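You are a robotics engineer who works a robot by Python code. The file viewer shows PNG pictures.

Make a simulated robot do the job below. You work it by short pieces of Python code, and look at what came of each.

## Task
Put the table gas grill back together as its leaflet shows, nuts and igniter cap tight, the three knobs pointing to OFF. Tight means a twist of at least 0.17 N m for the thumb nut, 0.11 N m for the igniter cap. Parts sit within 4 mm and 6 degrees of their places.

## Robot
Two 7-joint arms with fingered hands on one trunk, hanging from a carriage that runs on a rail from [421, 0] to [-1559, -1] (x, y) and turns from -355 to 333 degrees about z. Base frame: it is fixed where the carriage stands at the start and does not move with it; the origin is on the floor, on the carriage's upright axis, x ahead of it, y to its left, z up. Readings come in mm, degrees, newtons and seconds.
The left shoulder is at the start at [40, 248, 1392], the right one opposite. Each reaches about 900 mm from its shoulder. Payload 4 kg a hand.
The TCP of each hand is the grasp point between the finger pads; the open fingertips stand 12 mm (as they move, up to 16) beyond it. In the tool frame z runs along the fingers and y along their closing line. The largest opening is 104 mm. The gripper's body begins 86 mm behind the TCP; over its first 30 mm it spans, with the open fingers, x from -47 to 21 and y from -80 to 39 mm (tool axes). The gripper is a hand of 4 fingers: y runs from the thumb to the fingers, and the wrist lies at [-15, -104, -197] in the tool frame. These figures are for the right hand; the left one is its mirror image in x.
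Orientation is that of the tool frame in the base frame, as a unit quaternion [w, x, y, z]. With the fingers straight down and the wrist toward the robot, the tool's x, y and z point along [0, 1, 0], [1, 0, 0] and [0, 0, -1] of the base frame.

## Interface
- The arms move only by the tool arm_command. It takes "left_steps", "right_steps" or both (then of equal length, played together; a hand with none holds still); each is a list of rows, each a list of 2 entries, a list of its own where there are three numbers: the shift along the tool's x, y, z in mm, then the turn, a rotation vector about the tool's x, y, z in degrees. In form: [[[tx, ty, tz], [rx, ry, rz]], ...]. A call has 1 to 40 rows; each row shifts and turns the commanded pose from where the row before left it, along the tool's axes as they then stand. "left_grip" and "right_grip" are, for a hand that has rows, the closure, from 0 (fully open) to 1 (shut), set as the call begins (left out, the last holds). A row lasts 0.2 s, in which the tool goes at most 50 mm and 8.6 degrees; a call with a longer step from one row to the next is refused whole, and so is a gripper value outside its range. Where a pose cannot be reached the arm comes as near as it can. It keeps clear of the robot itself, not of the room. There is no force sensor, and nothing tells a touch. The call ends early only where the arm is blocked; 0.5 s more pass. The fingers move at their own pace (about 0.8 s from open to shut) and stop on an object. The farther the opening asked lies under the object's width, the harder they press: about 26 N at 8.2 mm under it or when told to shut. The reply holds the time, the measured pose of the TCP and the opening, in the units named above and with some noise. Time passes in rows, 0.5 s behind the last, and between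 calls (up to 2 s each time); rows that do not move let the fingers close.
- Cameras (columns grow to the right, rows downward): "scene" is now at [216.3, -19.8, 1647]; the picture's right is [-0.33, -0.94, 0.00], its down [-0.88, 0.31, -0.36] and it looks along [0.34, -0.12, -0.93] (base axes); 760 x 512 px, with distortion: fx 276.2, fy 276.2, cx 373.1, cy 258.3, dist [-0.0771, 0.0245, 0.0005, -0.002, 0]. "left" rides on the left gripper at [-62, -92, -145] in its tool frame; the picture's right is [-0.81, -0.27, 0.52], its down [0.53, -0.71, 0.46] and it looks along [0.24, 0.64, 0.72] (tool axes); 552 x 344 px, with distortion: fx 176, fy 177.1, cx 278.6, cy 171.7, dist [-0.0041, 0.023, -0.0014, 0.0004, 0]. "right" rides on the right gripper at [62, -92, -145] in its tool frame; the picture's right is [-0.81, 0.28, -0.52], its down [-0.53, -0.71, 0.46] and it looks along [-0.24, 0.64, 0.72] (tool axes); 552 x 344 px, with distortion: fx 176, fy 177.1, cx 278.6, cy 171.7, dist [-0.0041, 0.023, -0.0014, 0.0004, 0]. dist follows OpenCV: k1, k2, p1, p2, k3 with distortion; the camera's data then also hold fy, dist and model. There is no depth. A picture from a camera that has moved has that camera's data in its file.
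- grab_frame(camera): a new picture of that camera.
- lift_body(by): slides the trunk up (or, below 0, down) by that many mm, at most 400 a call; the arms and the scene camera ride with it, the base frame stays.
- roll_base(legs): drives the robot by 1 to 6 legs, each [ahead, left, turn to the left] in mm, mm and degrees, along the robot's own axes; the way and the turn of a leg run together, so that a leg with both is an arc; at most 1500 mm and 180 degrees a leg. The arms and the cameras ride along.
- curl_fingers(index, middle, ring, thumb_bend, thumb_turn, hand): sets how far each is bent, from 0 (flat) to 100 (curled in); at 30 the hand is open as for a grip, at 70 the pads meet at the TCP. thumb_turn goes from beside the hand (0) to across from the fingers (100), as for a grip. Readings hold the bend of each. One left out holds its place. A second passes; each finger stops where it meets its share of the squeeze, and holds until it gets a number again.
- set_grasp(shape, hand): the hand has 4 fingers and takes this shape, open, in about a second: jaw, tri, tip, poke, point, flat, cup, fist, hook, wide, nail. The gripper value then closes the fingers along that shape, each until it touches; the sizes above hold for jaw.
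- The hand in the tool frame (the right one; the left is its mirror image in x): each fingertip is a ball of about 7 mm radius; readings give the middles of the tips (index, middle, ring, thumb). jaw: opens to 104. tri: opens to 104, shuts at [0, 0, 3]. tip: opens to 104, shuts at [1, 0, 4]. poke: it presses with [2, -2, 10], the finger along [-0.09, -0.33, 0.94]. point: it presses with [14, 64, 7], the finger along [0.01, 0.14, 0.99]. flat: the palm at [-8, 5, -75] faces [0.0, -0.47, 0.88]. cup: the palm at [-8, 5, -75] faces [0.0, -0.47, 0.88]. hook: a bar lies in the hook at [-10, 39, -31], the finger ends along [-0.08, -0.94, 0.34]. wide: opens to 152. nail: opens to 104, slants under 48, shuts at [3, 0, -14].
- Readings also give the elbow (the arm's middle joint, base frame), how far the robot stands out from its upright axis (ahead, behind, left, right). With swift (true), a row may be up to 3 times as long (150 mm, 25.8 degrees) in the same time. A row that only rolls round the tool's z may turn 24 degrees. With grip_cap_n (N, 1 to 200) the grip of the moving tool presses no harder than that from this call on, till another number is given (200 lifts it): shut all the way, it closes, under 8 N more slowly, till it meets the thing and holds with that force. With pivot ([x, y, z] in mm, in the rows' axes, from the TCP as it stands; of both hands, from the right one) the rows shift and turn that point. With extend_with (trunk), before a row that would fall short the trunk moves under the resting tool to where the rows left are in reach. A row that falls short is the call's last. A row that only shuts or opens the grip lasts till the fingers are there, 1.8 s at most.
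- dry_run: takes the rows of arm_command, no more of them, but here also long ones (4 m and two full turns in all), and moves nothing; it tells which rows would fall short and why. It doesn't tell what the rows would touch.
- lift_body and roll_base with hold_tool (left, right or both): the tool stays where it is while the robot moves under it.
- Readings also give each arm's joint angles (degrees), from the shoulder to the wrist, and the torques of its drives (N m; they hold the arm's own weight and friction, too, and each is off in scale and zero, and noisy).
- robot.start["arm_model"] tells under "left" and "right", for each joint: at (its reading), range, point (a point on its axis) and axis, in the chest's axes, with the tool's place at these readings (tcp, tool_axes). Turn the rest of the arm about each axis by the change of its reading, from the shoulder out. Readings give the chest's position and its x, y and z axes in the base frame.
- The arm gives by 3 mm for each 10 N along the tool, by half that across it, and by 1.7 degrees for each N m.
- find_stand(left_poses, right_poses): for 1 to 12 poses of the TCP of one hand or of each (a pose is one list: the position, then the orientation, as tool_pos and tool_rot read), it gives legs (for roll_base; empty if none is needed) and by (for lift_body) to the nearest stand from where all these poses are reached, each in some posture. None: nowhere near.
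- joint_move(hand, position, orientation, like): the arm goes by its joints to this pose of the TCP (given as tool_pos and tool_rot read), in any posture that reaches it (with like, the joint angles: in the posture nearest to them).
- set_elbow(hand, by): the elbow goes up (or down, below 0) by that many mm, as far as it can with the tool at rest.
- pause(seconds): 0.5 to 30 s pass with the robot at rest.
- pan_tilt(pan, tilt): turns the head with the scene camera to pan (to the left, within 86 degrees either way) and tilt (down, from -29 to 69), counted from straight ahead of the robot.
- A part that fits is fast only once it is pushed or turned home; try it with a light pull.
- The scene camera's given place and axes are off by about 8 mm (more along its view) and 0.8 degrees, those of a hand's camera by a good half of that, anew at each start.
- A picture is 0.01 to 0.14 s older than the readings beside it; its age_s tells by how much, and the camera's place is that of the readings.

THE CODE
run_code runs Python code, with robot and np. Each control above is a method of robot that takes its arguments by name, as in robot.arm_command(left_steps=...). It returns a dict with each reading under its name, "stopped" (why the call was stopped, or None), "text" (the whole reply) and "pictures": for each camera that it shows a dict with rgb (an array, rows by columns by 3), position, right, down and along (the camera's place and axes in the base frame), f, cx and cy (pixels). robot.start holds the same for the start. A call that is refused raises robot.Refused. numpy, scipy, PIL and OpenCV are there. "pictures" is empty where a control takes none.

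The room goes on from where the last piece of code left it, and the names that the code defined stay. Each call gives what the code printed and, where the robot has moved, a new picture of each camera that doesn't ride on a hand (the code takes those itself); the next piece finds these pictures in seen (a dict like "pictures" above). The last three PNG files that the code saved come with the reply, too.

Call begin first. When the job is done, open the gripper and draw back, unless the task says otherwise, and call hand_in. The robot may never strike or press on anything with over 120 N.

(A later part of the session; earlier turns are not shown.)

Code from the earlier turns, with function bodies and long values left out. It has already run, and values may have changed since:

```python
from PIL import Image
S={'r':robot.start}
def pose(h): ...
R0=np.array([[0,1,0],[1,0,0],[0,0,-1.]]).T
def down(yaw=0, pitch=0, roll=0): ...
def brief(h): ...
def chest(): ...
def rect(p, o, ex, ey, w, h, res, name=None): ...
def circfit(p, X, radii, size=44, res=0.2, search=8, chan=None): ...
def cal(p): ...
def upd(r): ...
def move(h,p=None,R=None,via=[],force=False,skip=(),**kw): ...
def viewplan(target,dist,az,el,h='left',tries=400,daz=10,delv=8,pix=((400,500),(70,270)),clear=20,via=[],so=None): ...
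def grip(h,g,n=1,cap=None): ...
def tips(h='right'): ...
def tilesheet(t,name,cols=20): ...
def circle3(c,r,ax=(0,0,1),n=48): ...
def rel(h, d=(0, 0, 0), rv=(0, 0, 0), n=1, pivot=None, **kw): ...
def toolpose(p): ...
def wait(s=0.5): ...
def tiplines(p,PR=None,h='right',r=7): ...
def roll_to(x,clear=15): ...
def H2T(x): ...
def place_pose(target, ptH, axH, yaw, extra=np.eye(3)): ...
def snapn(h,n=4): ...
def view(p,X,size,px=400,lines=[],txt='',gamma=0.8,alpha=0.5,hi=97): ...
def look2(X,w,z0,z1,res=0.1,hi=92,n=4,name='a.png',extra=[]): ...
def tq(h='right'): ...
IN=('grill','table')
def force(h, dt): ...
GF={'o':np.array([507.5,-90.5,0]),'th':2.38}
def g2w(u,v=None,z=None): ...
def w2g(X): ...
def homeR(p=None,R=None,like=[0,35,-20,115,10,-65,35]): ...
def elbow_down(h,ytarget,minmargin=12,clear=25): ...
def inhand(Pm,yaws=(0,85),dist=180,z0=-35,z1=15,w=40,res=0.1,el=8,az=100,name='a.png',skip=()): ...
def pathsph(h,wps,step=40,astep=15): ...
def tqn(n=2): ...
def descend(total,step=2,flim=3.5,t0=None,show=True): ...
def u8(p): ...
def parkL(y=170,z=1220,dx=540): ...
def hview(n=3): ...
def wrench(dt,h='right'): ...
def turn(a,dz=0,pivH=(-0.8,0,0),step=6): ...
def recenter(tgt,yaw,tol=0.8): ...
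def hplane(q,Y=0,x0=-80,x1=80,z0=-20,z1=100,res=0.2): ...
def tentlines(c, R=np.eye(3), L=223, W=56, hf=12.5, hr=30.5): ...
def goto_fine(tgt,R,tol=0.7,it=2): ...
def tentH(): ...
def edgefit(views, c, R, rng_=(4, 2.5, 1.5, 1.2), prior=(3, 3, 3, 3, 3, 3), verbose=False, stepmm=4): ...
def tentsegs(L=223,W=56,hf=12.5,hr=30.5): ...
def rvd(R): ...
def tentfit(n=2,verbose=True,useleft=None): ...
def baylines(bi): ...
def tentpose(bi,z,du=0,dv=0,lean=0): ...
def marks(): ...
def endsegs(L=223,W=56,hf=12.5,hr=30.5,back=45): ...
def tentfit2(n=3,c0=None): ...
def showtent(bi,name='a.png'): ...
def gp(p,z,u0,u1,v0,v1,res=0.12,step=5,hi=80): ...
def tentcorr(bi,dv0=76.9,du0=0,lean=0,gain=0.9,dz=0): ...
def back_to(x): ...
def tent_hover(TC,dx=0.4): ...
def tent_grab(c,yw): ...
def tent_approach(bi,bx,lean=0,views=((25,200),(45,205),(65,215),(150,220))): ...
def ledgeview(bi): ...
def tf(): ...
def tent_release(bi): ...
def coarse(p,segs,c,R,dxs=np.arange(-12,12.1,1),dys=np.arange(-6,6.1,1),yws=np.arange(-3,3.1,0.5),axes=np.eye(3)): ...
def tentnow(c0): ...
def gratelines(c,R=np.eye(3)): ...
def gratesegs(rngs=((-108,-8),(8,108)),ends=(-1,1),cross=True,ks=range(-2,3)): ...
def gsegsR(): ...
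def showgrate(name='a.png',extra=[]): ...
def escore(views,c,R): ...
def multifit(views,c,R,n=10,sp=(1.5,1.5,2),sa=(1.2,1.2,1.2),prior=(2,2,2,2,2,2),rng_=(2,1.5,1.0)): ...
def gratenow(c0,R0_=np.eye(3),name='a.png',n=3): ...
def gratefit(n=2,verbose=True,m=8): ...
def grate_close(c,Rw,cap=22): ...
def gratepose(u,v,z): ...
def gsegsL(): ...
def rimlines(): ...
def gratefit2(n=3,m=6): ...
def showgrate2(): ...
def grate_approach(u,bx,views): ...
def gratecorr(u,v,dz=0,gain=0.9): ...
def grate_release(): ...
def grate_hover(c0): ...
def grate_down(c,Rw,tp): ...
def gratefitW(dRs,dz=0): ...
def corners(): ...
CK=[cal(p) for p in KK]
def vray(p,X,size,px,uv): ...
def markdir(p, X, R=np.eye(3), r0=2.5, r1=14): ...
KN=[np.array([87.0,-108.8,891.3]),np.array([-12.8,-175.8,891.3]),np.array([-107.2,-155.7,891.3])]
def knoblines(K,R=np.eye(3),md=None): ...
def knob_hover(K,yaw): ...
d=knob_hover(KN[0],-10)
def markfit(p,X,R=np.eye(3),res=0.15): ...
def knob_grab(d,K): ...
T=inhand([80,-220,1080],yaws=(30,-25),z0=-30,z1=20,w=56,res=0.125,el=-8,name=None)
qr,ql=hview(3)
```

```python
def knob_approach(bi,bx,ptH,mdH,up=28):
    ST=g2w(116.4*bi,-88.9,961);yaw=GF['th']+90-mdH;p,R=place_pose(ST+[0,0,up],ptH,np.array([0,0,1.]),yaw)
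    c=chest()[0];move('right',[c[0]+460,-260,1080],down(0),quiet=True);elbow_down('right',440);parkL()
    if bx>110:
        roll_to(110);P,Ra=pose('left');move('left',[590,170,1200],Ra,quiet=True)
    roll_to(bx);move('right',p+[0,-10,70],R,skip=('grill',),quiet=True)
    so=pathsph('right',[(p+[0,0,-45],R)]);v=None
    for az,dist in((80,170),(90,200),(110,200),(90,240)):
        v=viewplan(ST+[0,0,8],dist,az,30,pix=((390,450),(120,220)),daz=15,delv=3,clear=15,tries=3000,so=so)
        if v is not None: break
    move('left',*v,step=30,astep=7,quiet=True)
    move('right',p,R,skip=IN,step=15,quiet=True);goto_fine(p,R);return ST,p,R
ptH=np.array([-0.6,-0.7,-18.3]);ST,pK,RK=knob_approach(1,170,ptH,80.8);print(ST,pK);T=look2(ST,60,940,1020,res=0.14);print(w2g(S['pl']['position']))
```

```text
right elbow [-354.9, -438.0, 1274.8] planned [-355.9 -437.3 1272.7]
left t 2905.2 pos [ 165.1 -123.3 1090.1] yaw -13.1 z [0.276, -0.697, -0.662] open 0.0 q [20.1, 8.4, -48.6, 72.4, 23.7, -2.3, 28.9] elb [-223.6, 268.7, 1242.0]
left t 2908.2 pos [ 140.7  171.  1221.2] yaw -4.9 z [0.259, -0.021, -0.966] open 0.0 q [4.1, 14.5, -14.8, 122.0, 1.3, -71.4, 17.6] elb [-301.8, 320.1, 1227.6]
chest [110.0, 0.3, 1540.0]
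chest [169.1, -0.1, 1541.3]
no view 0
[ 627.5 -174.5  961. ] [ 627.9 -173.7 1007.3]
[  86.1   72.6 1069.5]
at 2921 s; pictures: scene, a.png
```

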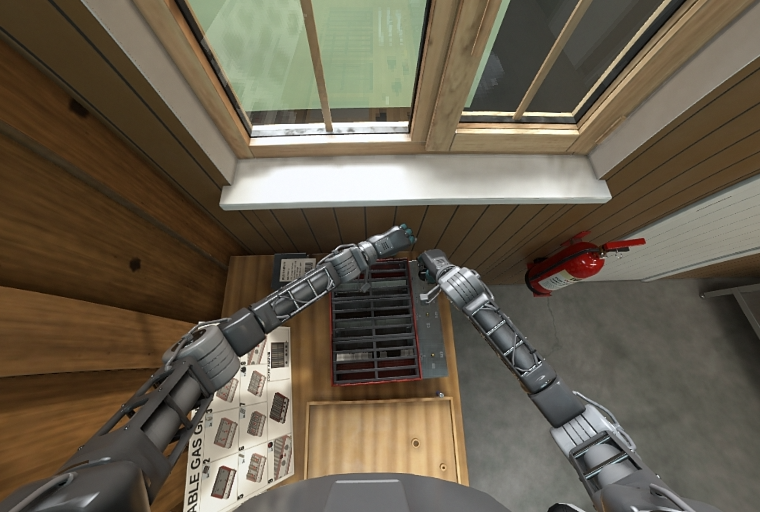

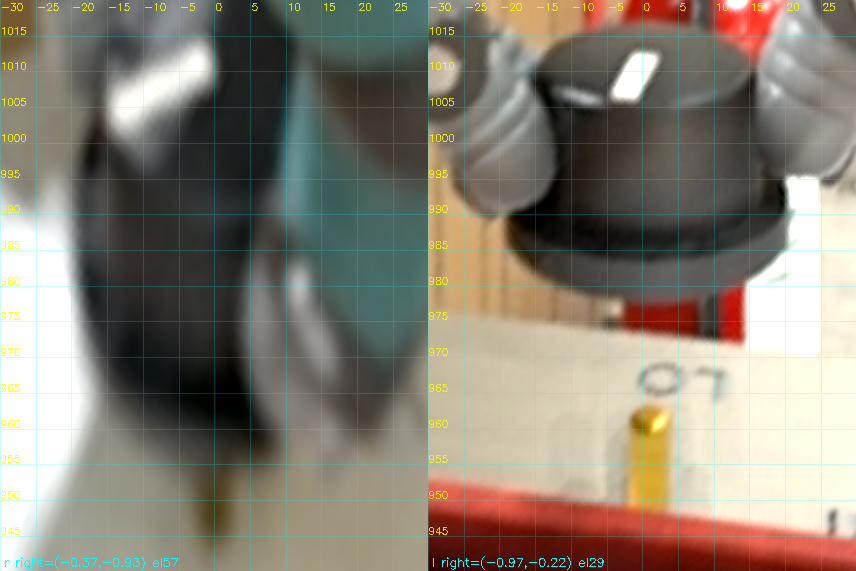

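```python
def knobcheck(ST,topH=6.0,z0=940,z1=1000):
    T=look2(ST,60,z0,z1,res=0.14,name=None);P,Rm=toolpose(S['pr']);K=P+Rm@H2T([ptH[0],ptH[1],topH]);out=[]
    for q in(S['pr'],S['pl']):
        a,Kn=markfit(q,K);out.append('%.1f'%(a-GF['th']-90))
    print('tcp',P,'mark error r,l',out,'top z %.1f'%K[2]);tilesheet(T,'a.png');return [float(x) for x in out]
rel('right',[0,0.3,-24],n=4);goto_fine(pK+[0,0.3,-24],RK,tol=0.6);knobcheck(ST)
```

```text
tcp [ 627.8 -172.9  982.5] mark error r,l ['2.3', '0.5'] top z 988.5
at 2925 s; pictures: scene, a.png
```

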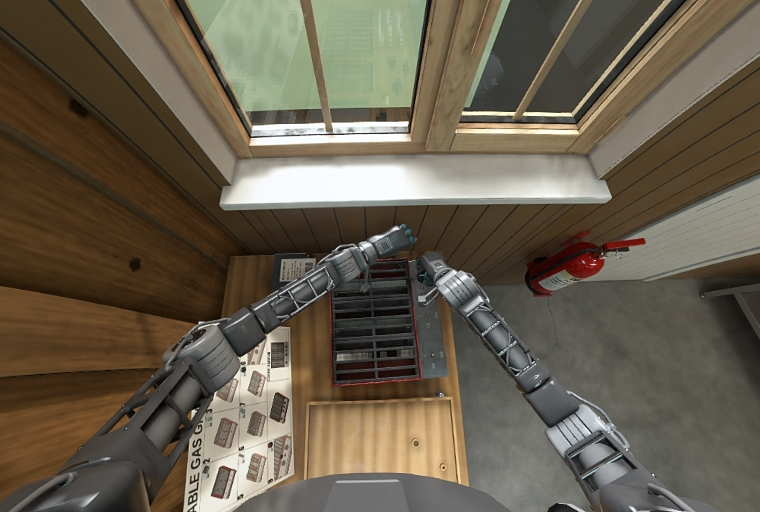

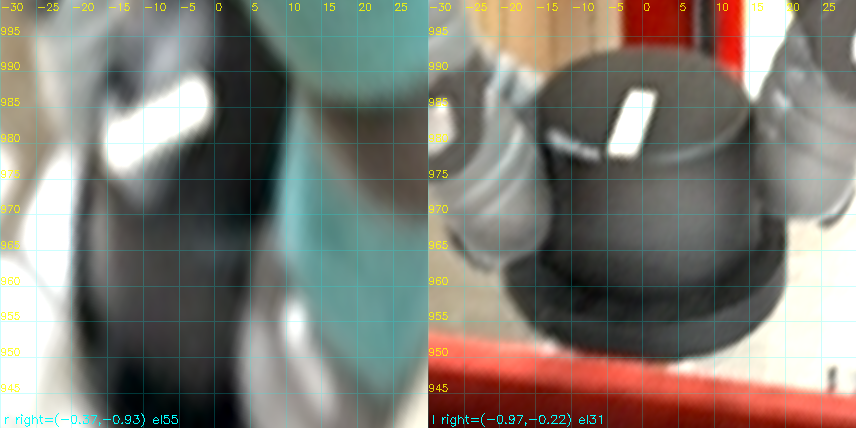

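```python
rel('right',[-0.5,-0.3,-1],rv=[0,0,-0.8]);t0=tqn(3);dn,F=descend(16,1.5,4,t0);knobcheck(ST);tips()
```

```text
2:z980.0 F[-1.  -0.5  1.4] | 3:z978.3 F[-2.1 -0.5  2.1] | 4:z976.3 F[-0.2 -0.  -0.2] | 6:z974.9 F[-0.8 -0.2  0.9] | 8:z973.9 F[-0.3  0.1  0.5] | 9:z973.0 F[-1.4 -0.1  1.8] | 10:z970.2 F[-1.1 -0.2  1.2] | 12:z970.1 F[-1.5 -0.7  2. ] | 14:z967.9 F[-1.   1.   2.2] | 15:z967.5 F[-1.2  0.4  3.6] | 16:z967.1 F[-1.6  1.1  5.6]
tcp [ 627.6 -173.2  967.6] mark error r,l ['-1.1', '-1.8'] top z 973.6
tri open 22.4 bend [64.0, 63.0, 100.0, 59.0, 100.0] tips [[7.8, 15.1, 4.1], [-9.2, 15.5, 2.9], [-24.4, -3.5, -66.6], [-1.1, -20.6, 3.0]]
at 2933 s; pictures: scene, a.png
```

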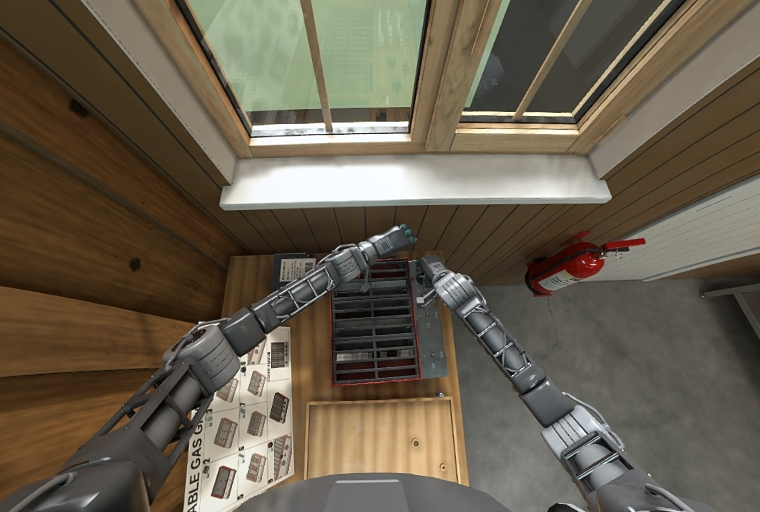

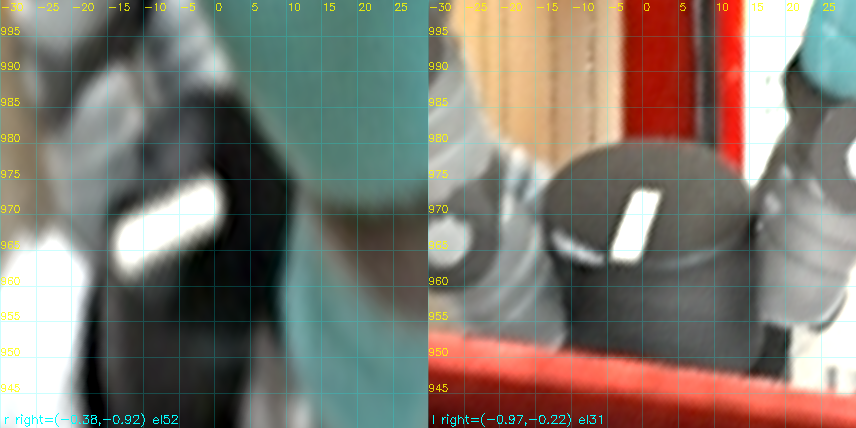

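```python
def ktop(ST,n=4):
    wait();pl=snapn('left',n);pl=cal(pl);K=np.r_[ST[:2],973];a,Kn=markfit(pl,K);Kc,s=circfit(pl,K,[(14.8,0)],search=4,size=50);out=[]
    for X in(Kn,Kc):
        dd=X-pl['position'];t=(ST[:2]-pl['position'][:2])@dd[:2]/(dd[:2]@dd[:2]);out.append((pl['position']+dd*t)[2])
    return 'top %.1f %.1f mark %.1f'%(out[0],out[1],a-GF['th']-90)
print(ktop(ST));dn,F=descend(5,1,13,t0);print(ktop(ST));tips()
for i in range(6):
    rel('right',[0,0,1.3]);F=force('right',tq()-t0);print('up',pose('right')[0][2],F)
    if F[2]<-4: break
print(ktop(ST));tips()
```

```text
top 973.2 972.8 mark -1.2
1:z966.8 F[-1.6  1.4  6.5] | 2:z966.8 F[-0.2  1.8  4.4] | 3:z967.2 F[-0.2  1.3  6.7] | 4:z966.8 F[-0.   1.1  8.1] | 5:z966.9 F[-1.7  0.3 10.1]
top 973.4 973.0 mark -1.3
tri open 21.6 bend [64.0, 64.0, 100.0, 59.0, 100.0] tips [[7.8, 15.1, 4.1], [-9.2, 15.5, 2.9], [-24.4, -3.5, -66.6], [-0.6, -22.1, 3.5]]
up 967.0 [-0.4  1.1  7.7]
up 967.4 [-0.1  1.   5.8]
up 967.4 [0.5 1.6 3.9]
up 967.7 [0.3 2.  2. ]
up 969.5 [0.1 1.1 1.4]
up 969.9 [0.5 2.2 0.8]
top 973.7 973.4 mark -1.5
tri open 19.7 bend [63.0, 63.0, 100.0, 61.0, 100.0] tips [[7.8, 15.1, 4.1], [-8.7, 16.3, 3.8], [-24.4, -3.5, -66.6], [-0.5, -21.0, 2.8]]
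at 2939 s; pictures: scene
```

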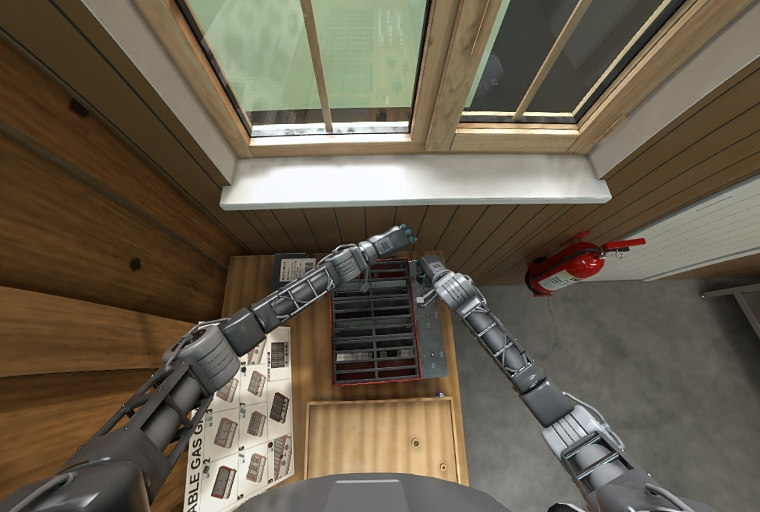

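```python
for i in range(3):
    rel('right',[0,0,1.3]);F=force('right',tqn(2)-t0);print('up',pose('right')[0][2],F,ktop(ST))
    if F[2]<-4: break
tips();knobcheck(ST)
```

```text
up 969.0 [ 0.4  2.4 -0.4] top 974.3 973.9 mark -1.5
up 969.4 [ 0.5  1.3 -1.7] top 974.2 973.9 mark -1.0
up 969.5 [-1.5  0.1 -2.8] top 974.2 974.0 mark -1.0
tri open 19.8 bend [63.0, 63.0, 100.0, 60.0, 100.0] tips [[8.1, 15.6, 3.7], [-8.9, 17.4, 4.2], [-24.4, -3.5, -66.6], [0.1, -19.9, 2.6]]
tcp [ 627.  -173.3  969.8] mark error r,l ['-1.3', '-1.0'] top z 975.8
at 2943 s; pictures: scene, a.png
```

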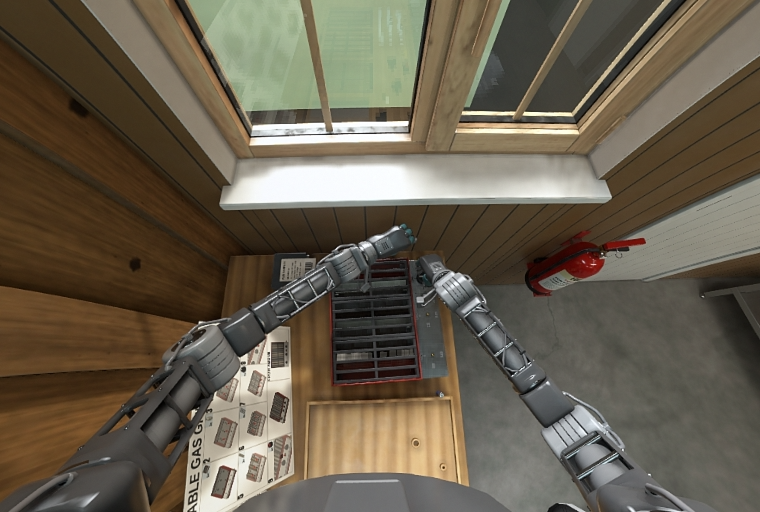

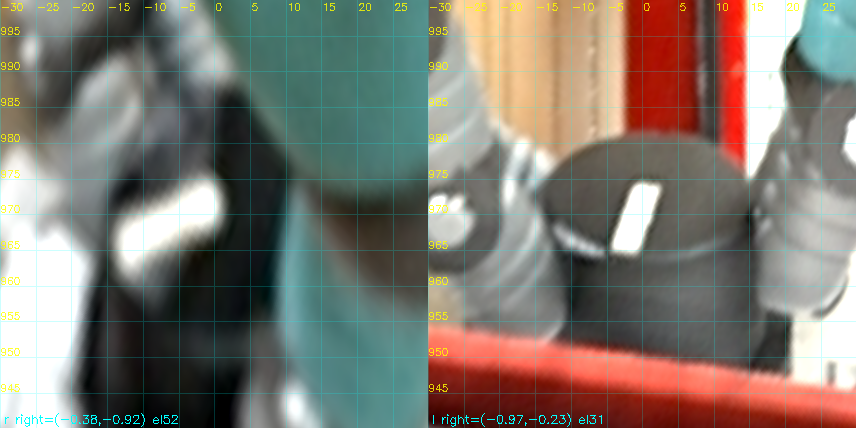

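```python
dn,F=descend(8,1.5,3.0,t0)
def knob_release(ST):
    grip('right',0.62,n=3);rel('right',[0,0,30],n=3);print(ktop(ST))
    pr=cal(snapn('right',3));pl=cal(snapn('left',3));K=np.r_[ST[:2],973];print('right cam mark %.1f'%(markfit(pr,K)[0]-GF['th']-90))
    tilesheet([view(q,K-[0,0,8],80,450,knoblines(K,md=GF['th']+90),hi=98) for q in(pr,pl)],'a.png')
knob_release(ST)
```

```text
2:z969.5 F[-0.9  0.8 -3.6] | 3:z969.1 F[-1.6  1.5  0.6] | 4:z969.4 F[-1.4  1.1  1.6] | 6:z969.1 F[-2.5  1.3  4.5]
top 974.2 973.9 mark -0.9
right cam mark -3.1
at 2948 s; pictures: scene, a.png
```

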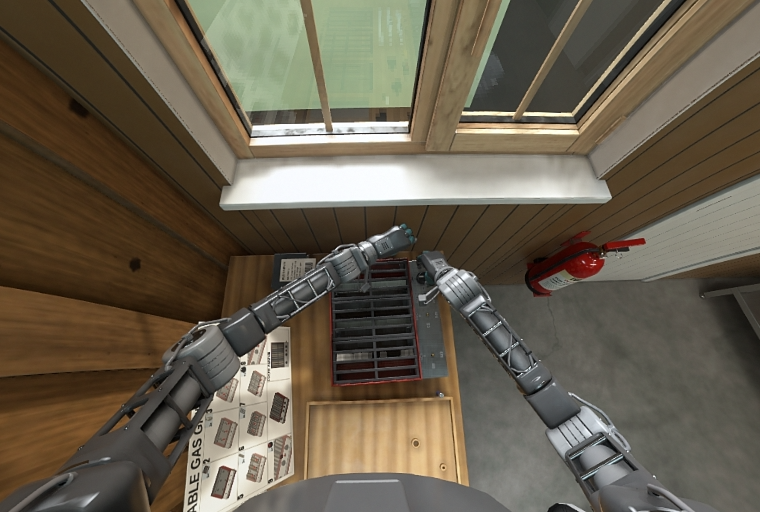

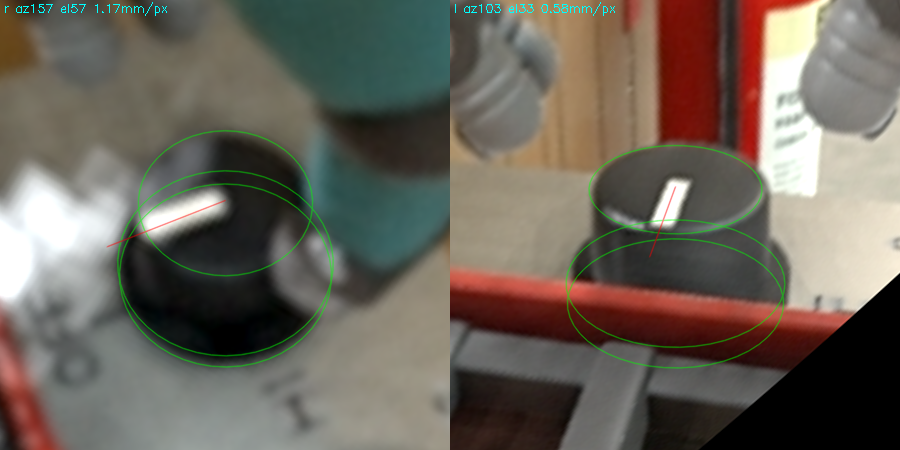

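```python
def knob_press(ST,flim=10):
    grip('right',0.97,n=4,cap=6);wait();tips();P,R=pose('right');G=np.r_[ST[:2],973+12.5+7]-R@np.r_[np.array(S['r']['right_fingertips'])[[0,1,3]].mean(0)[:2],0]
    move('right',G,R,skip=IN,step=10,quiet=True);goto_fine(G,R,tol=1,it=1);rel('right',[0,0,-1]);t0=tqn(2);dn,F=descend(18,2,flim,t0)
    rel('right',[0,0,dn+25],n=4);grip('right',0.6,n=3);print(ktop(ST))
knob_press(ST)
```

```text
tri open 2.4 bend [68.0, 69.0, 95.0, 69.0, 100.0] tips [[8.0, 9.6, 4.2], [-9.2, 8.3, 3.6], [-25.3, -7.2, -55.6], [-1.0, -10.7, 3.2]]
2:z989.6 F[-1.3 -0.4  1.4] | 4:z987.6 F[-1.4 -0.4  1.5] | 6:z986.8 F[0.4 0.1 2.1] | 8:z986.6 F[0.4 0.9 5.4] | 10:z985.9 F[-0.8  0.9  7.9] | 12:z984.3 F[-1.4 -0.  12.7]
top 972.8 972.1 mark -1.0
at 2961 s; pictures: scene
```

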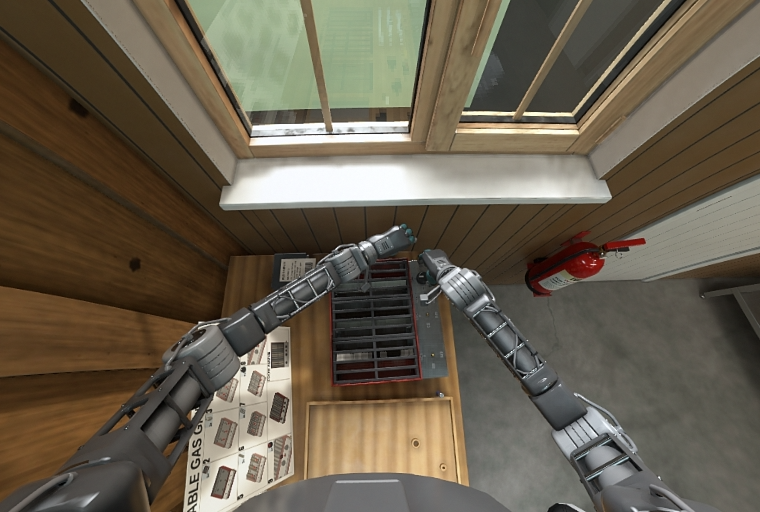

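```python
def leave_panel(x):
    P,R=pose('right');c=chest()[0];move('right',P+[0,0,max(0,1050-P[2])],R,skip=('grill',),quiet=True);move('right',[c[0]+440,-290,1080],down(0),skip=('grill',),quiet=True);elbow_down('right',460)
    if c[0]>110:
        P,Ra=pose('left');move('left',P+[-60,30,max(0,1100-P[2])],Ra,quiet=True);roll_to(90)
    parkL();roll_to(x)
leave_panel(-470);grip('right',0.60,cap=5,n=3);d=knob_hover(KN[1],-18)
```

```text
chest [89.5, -0.4, 1540.8]
left t 2968.9 pos [ 628.5  170.5 1218.6] yaw -4.8 z [0.26, -0.025, -0.965] open 0.0 q [3.8, 12.9, -13.8, 121.8, 1.3, -71.3, 16.1] elb [184.1, 310.3, 1226.3]
chest [-468.7, 0.9, 1539.3]
seen [-1.4  0.   0. ] score 2.1 mark 51.4 todo [ -2.7   0.2 -26.7]
at 2978 s; pictures: scene, a.png
```

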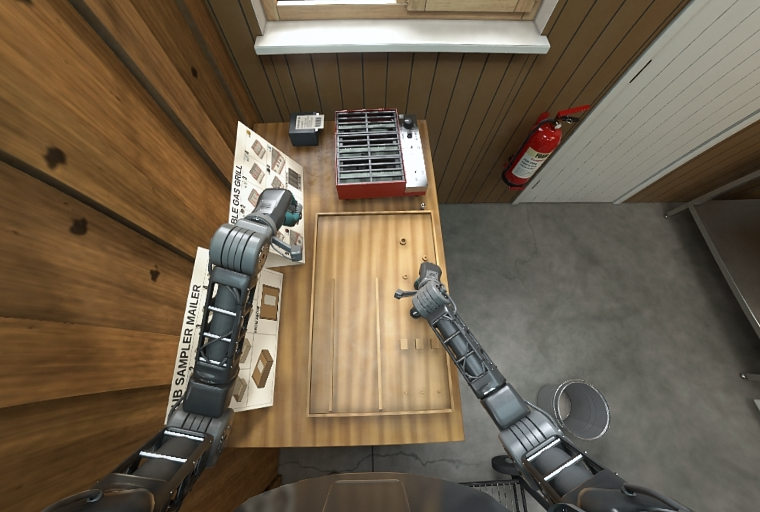

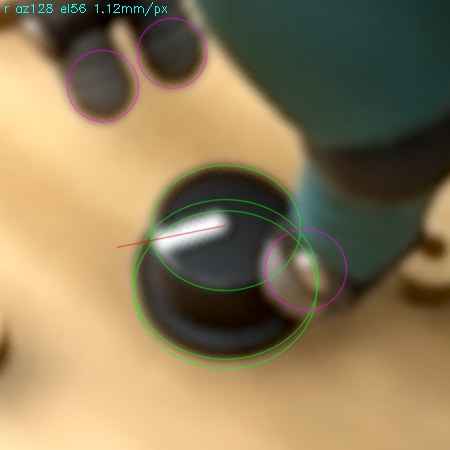

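```python
def knob_inhand(x):
    move('right',[x,-220,1080],down(0),via=[(pose('right')[0]+[0,-10,50],pose('right')[1])],skip=('table',),quiet=True)
    T=inhand([x,-220,1080],yaws=(30,-25),z0=-30,z1=20,w=56,res=0.125,el=-3,name=None)
    qr,ql=hview(3);print(markfit(qr,np.array([0,0,5.8])));tilesheet(T+[view(qr,np.array([0,0,5.8]),56,448,knoblines(np.array([-0.8,0,5.8])),hi=99.5)],'a.png')
knob_grab(d+[0.7,0,0],KN[1]);knob_inhand(10)
```

```text
4:z894.2 F[-0.8 -0.2  0.8] | 7:z888.8 F[-0.9 -0.2  1.1] | 10:z887.1 F[-0.3  0.2  0.1]
mark 59.06399594031499 knob in H [ 1.4 -2.1  3.7]
tri open 23.9 bend [62.0, 61.0, 100.0, 59.0, 100.0] tips [[8.5, 16.5, 3.2], [-8.6, 18.5, 3.9], [-25.4, -5.8, -64.2], [-0.3, -22.8, 3.2]]
tri open 24.5 bend [62.0, 62.0, 100.0, 59.0, 100.0] tips [[8.5, 16.5, 3.2], [-8.6, 18.5, 3.9], [-24.4, -5.3, -65.0], [-0.3, -22.8, 3.2]]
(np.float64(79.05510689494659), array([-1.8, -0.3,  5.8]))
at 2997 s; pictures: scene, a.png
```

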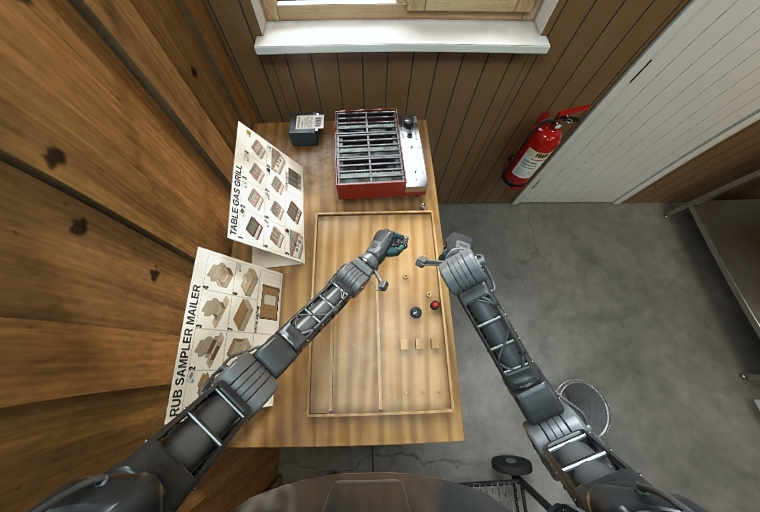

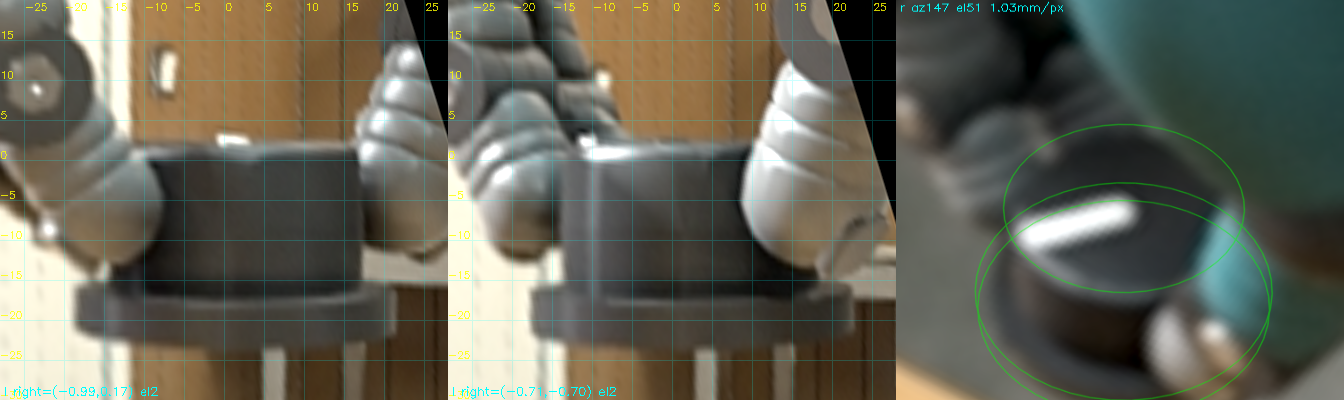

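```python
ptH=np.array([-0.9,-1.6,-21.6]);ST,pK,RK=knob_approach(0,55,ptH,78.5);print(ST,pK);T=look2(ST,60,940,1020,res=0.14);print(w2g(S['pl']['position']))
```

```text
left t 2999.2 pos [  91.6 -113.9 1090.6] yaw -9.4 z [0.273, -0.659, -0.701] open 0.0 q [15.1, 6.0, -42.2, 77.4, 12.5, -11.0, 35.7] elb [-316.9, 260.4, 1230.2]
left t 3001.9 pos [  71.3  169.6 1221.1] yaw -5.1 z [0.257, -0.026, -0.966] open 0.0 q [4.3, 14.4, -14.7, 121.9, 2.1, -71.5, 17.1] elb [-373.1, 319.0, 1225.3]
chest [56.6, -0.2, 1538.8]
[ 511.2 -179.3  961. ] [ 511.7 -177.6 1010.6]
[  -1.4   57.1 1043.6]
at 3014 s; pictures: scene, a.png
```

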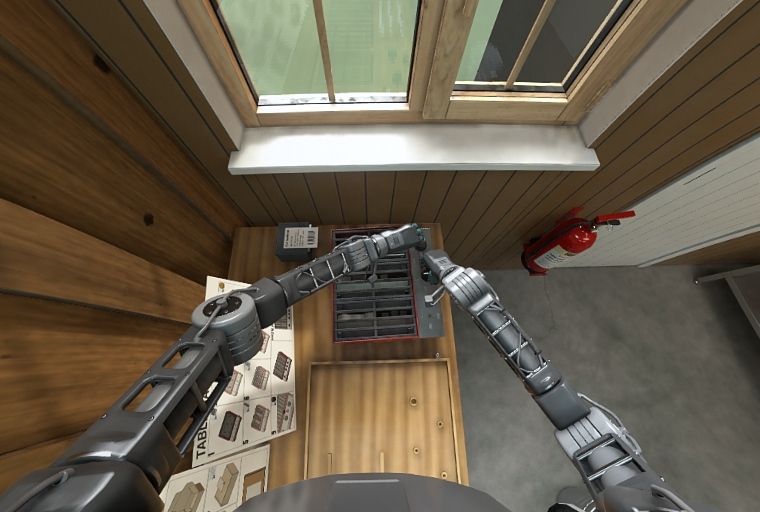

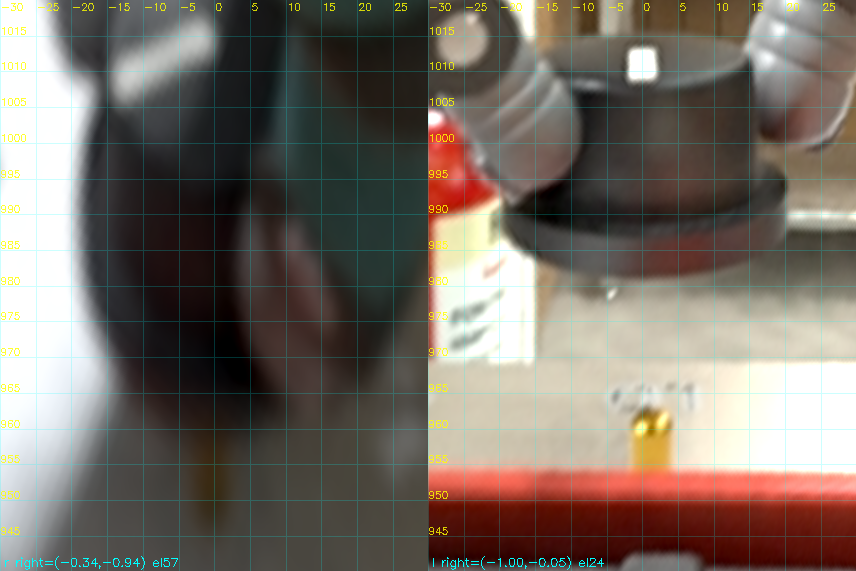

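```python
pK=pK+[-1.0,0.8,0];rel('right',[-1.0,0.8,-24],n=4);goto_fine(pK+[0,0,-24],RK,tol=0.6);e=knobcheck(ST,topH=2.7)
```

```text
tcp [ 509.9 -175.8  987.6] mark error r,l ['0.2', '-0.6'] top z 990.3
at 3018 s; pictures: scene, a.png
```

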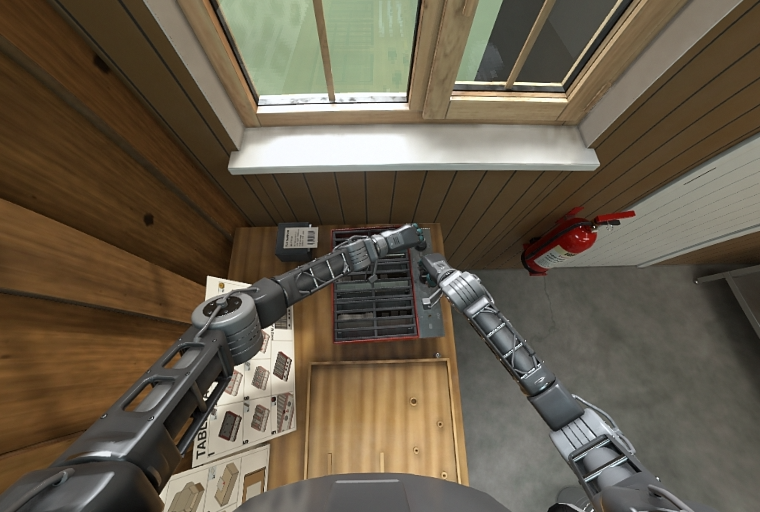

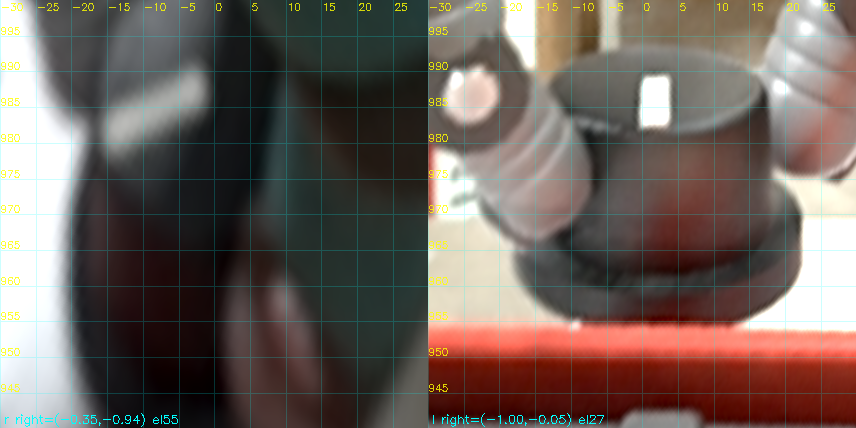

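```python
rel('right',[0.7,-0.9,-2],rv=[0,0,0.4]);t0=tqn(3);dn,F=descend(18,1.5,5,t0);knobcheck(ST,topH=2.7);tips();print(ktop(ST))
```

```text
2:z983.9 F[-1.3 -0.7  1.7] | 3:z982.6 F[-0.9 -0.7  1.6] | 4:z981.7 F[-0.7 -0.6  1.9] | 6:z979.7 F[ 1.3  0.2 -1.1] | 8:z978.0 F[-0.3 -0.5  0.9] | 9:z977.4 F[-0.3 -0.6  0.3] | 10:z976.3 F[-0.5 -0.4  0.8] | 12:z974.2 F[0.3 0.1 0.4] | 14:z973.1 F[-1.   0.   3.5] | 15:z972.8 F[1.8 1.3 1.9] | 16:z972.3 F[1.5 1.2 3. ] | 18:z971.1 F[0.2 1.  6.3]
tcp [ 511.4 -176.4  971.4] mark error r,l ['255.8', '-7.1'] top z 974.1
tri open 19.3 bend [67.0, 63.0, 100.0, 61.0, 100.0] tips [[9.6, 12.3, 2.7], [-8.5, 15.9, 4.0], [-24.4, -5.3, -65.0], [0.7, -18.1, 1.9]]
top 973.4 972.7 mark -7.4
at 3027 s; pictures: scene, a.png
```

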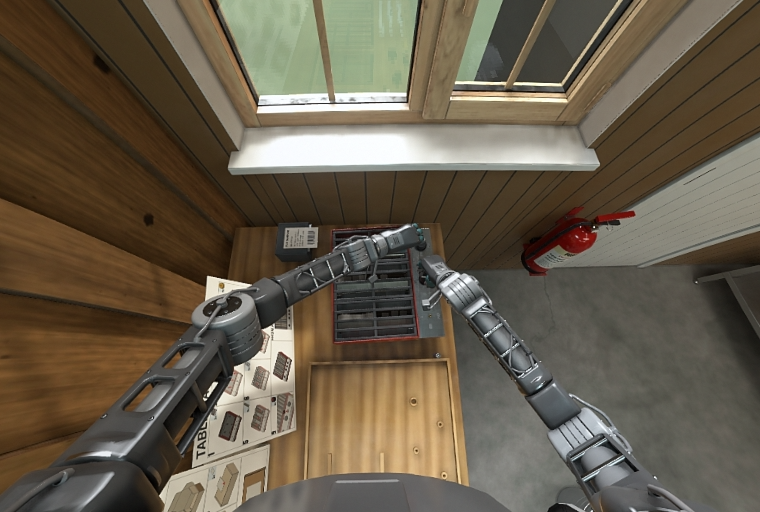

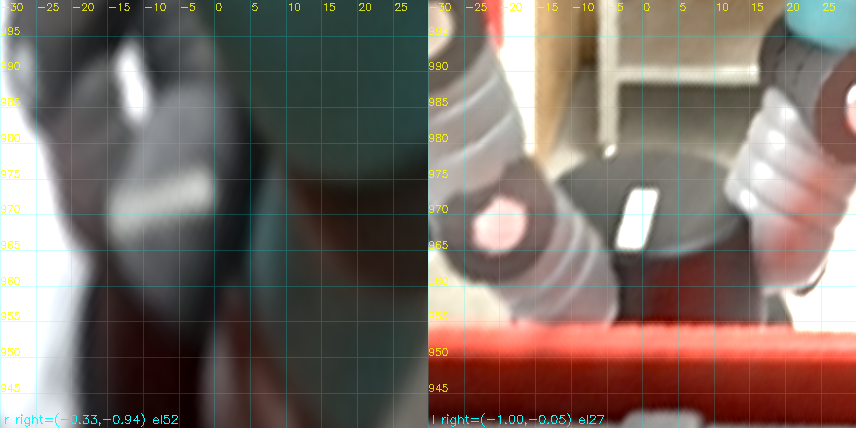

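```python
rel('right',[0,0,3]);t1=tqn(3);print(ktop(ST))
for i in range(2):
    turn(3.3,pivH=(ptH[0],ptH[1],0));W=wrench(tqn(2)-t1);print(W,ktop(ST))
tips();knobcheck(ST,topH=2.0)
```

```text
top 973.3 972.6 mark -7.2
[-1.2  0.5 -0.7 -0.1 -0.1 -0.1] top 973.3 972.7 mark -7.3
[-0.5  4.  -1.8 -0.4 -0.1 -0.3] top 973.1 972.3 mark -7.2
tri open 19.6 bend [66.0, 63.0, 100.0, 61.0, 100.0] tips [[8.6, 11.7, 3.6], [-10.1, 16.4, 3.7], [-24.4, -5.3, -65.0], [2.3, -17.7, 2.2]]
tcp [ 510.4 -176.4  972.4] mark error r,l ['-88.9', '-7.0'] top z 974.4
at 3033 s; pictures: scene, a.png
```

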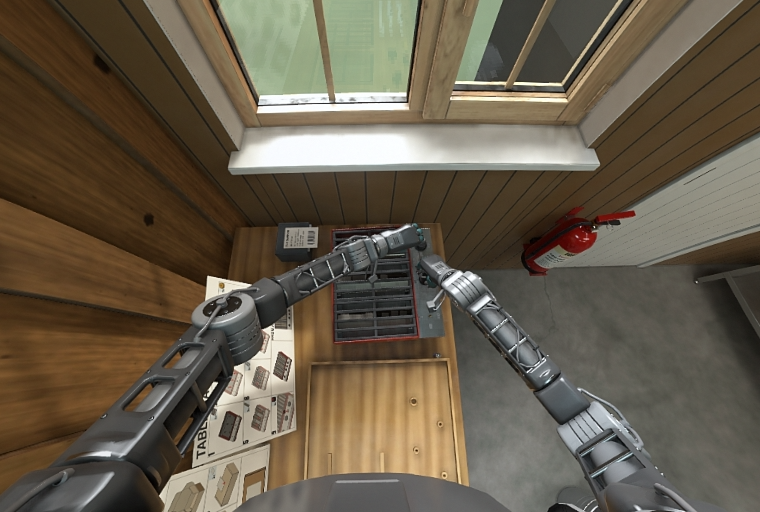

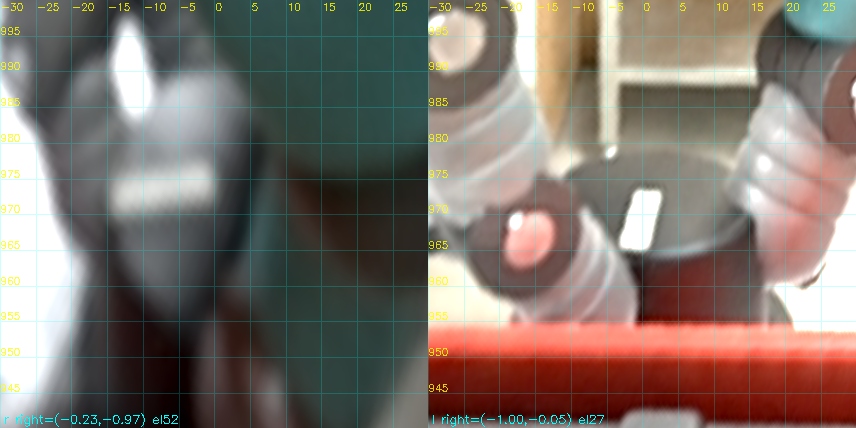

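```python
import inspect, time
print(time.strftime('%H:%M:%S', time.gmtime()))
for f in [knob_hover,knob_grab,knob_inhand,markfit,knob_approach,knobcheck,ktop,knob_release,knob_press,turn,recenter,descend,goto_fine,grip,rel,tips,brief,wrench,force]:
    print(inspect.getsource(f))
brief()
```

```text
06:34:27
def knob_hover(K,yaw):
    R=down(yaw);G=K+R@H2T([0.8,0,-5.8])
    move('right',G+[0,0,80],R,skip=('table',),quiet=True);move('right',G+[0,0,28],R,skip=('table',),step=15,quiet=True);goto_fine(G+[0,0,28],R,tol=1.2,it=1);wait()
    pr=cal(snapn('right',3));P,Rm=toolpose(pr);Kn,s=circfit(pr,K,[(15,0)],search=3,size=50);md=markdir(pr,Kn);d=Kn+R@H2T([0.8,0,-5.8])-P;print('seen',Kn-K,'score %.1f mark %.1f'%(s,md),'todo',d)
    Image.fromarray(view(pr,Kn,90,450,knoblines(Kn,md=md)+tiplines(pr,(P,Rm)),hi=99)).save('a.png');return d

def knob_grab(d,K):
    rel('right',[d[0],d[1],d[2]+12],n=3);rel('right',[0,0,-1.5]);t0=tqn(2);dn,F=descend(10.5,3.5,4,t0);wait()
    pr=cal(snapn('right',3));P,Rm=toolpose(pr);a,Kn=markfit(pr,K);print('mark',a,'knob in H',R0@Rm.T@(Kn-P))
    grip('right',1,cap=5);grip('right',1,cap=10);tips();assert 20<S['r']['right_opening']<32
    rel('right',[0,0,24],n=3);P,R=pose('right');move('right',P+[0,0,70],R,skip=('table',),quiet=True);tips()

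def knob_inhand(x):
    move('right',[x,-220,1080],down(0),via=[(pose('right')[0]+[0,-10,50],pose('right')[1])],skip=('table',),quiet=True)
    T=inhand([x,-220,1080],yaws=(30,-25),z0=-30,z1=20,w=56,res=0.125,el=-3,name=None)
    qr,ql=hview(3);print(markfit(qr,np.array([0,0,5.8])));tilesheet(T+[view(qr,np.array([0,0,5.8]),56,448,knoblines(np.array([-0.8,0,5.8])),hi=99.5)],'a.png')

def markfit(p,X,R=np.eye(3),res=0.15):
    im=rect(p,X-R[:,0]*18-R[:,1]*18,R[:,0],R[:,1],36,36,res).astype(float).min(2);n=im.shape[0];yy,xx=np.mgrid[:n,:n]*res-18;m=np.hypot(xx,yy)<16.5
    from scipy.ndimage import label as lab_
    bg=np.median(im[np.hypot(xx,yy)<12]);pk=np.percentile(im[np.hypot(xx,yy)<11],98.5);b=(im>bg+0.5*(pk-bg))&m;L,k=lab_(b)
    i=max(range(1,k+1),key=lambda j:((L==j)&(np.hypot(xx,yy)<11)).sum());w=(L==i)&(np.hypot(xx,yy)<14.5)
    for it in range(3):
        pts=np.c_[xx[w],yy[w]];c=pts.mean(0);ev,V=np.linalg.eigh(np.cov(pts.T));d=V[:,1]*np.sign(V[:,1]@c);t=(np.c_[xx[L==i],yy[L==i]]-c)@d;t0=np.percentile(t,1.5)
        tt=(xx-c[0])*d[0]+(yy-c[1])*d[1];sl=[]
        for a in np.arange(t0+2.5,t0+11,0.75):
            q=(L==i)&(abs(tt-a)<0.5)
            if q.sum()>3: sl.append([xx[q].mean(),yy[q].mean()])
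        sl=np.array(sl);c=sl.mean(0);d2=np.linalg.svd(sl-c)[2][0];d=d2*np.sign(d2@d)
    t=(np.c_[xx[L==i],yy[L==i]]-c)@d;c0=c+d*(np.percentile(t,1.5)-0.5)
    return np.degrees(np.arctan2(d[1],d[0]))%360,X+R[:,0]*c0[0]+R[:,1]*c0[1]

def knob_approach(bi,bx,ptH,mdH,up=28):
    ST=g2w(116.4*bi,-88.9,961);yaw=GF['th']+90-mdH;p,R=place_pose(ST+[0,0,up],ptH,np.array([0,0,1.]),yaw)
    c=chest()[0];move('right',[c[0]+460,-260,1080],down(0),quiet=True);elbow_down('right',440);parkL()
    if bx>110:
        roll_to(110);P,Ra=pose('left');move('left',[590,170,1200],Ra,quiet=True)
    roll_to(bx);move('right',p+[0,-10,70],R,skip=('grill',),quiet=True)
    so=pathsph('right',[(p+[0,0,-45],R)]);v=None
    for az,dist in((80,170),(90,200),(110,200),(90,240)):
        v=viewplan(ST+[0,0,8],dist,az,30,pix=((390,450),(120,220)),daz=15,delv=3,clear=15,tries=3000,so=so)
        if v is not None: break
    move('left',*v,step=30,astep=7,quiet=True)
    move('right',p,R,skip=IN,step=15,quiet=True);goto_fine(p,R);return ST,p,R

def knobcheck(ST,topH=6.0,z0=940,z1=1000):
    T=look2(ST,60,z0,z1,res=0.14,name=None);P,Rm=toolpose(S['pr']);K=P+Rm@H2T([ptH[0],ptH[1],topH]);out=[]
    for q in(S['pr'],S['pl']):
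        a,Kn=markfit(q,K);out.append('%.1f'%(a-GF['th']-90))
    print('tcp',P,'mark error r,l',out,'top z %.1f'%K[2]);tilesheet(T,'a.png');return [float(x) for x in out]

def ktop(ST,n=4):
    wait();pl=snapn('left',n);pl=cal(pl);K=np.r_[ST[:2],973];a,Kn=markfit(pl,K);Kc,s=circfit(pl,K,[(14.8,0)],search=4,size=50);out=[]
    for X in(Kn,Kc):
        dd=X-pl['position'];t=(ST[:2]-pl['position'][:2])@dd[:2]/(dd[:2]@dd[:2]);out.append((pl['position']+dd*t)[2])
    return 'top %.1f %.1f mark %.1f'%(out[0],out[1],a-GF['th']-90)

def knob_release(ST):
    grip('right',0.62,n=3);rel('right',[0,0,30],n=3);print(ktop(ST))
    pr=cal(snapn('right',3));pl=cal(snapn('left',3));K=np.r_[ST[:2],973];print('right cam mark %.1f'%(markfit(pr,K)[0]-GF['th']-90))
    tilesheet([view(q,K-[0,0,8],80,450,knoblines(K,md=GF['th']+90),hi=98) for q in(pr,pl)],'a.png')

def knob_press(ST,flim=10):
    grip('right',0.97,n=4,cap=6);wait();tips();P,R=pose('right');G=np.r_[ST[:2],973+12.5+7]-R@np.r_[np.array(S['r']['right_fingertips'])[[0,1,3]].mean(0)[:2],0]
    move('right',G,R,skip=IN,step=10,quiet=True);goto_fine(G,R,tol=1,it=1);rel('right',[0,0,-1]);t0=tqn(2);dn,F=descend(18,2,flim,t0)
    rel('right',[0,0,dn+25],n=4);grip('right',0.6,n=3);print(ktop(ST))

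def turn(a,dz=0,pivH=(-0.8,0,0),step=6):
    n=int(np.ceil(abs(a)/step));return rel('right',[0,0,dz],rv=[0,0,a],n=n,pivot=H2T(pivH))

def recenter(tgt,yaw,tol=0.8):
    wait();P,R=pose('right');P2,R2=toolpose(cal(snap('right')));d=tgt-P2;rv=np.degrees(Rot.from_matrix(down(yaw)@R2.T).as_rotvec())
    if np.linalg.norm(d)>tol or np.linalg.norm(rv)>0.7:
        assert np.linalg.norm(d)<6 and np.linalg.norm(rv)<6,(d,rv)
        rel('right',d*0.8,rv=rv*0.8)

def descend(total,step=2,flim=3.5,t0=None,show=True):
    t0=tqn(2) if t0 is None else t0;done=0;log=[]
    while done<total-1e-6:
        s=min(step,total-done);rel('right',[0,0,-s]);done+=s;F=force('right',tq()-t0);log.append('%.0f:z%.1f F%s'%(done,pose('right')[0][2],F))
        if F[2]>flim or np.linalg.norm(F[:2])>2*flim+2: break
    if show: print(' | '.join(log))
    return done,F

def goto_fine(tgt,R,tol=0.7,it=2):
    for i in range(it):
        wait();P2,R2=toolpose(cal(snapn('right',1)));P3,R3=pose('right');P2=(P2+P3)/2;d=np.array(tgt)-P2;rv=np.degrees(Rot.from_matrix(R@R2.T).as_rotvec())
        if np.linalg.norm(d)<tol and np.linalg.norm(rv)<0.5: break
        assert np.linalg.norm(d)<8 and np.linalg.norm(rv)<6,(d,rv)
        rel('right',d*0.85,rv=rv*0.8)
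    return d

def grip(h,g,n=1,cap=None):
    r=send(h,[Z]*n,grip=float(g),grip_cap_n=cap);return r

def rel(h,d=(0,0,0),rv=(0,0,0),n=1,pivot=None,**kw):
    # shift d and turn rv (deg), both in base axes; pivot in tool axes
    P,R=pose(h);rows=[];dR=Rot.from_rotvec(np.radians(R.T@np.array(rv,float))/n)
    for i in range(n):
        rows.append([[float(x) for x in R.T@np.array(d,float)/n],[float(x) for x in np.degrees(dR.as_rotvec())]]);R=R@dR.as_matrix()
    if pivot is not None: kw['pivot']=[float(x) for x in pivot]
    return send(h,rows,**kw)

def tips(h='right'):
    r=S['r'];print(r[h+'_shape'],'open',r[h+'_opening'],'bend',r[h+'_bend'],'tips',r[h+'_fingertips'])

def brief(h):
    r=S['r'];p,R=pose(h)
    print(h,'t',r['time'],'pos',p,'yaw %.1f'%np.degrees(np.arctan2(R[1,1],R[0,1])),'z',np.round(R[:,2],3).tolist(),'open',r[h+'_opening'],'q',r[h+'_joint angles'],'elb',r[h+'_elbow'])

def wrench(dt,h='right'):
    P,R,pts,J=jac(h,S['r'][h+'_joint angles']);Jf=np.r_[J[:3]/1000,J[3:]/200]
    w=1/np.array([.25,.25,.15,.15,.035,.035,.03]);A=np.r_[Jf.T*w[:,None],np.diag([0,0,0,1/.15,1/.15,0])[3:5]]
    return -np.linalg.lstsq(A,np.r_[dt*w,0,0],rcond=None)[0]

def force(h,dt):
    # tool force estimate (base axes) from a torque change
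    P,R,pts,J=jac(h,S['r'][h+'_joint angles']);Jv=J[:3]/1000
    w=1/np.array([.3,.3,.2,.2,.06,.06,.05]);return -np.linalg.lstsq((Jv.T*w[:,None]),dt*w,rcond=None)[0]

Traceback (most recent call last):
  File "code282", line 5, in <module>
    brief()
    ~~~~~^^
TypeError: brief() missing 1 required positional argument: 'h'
at 3033 s; pictures: none, as the robot has not moved
```

```python
brief('right');tips()
turn(-5,pivH=(-0.9,-1.6,0));brief('right')
knob_release(ST);brief('right');print(ptH)
```

```text
right t 3032.9 pos [ 509.7 -176.8  972. ] yaw 21.0 z [0.002, -0.004, -1.0] open 19.6 q [1.3, 31.4, -34.6, 97.4, 16.1, -44.6, 17.2] elb [123.4, -403.7, 1253.4]
tri open 19.6 bend [66.0, 63.0, 100.0, 61.0, 100.0] tips [[8.6, 11.7, 3.6], [-10.1, 16.4, 3.7], [-24.4, -5.3, -65.0], [2.3, -17.7, 2.2]]
right t 3033.5 pos [ 510.4 -175.5  971.8] yaw 15.9 z [0.005, 0.004, -1.0] open 17.2 q [-0.6, 28.9, -32.5, 98.0, 10.7, -46.3, 22.0] elb [114.6, -392.1, 1246.5]
top 973.2 971.8 mark -7.2
right cam mark 1.0
right t 3036.6 pos [ 510.1 -177.8 1000.1] yaw 16.0 z [0.0, 0.0, -1.0] open 39.4 q [-0.8, 30.5, -31.5, 103.1, 12.0, -50.7, 22.2] elb [114.5, -399.6, 1250.9]
[ -0.9  -1.6 -21.6]
at 3037 s; pictures: scene, a.png
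```

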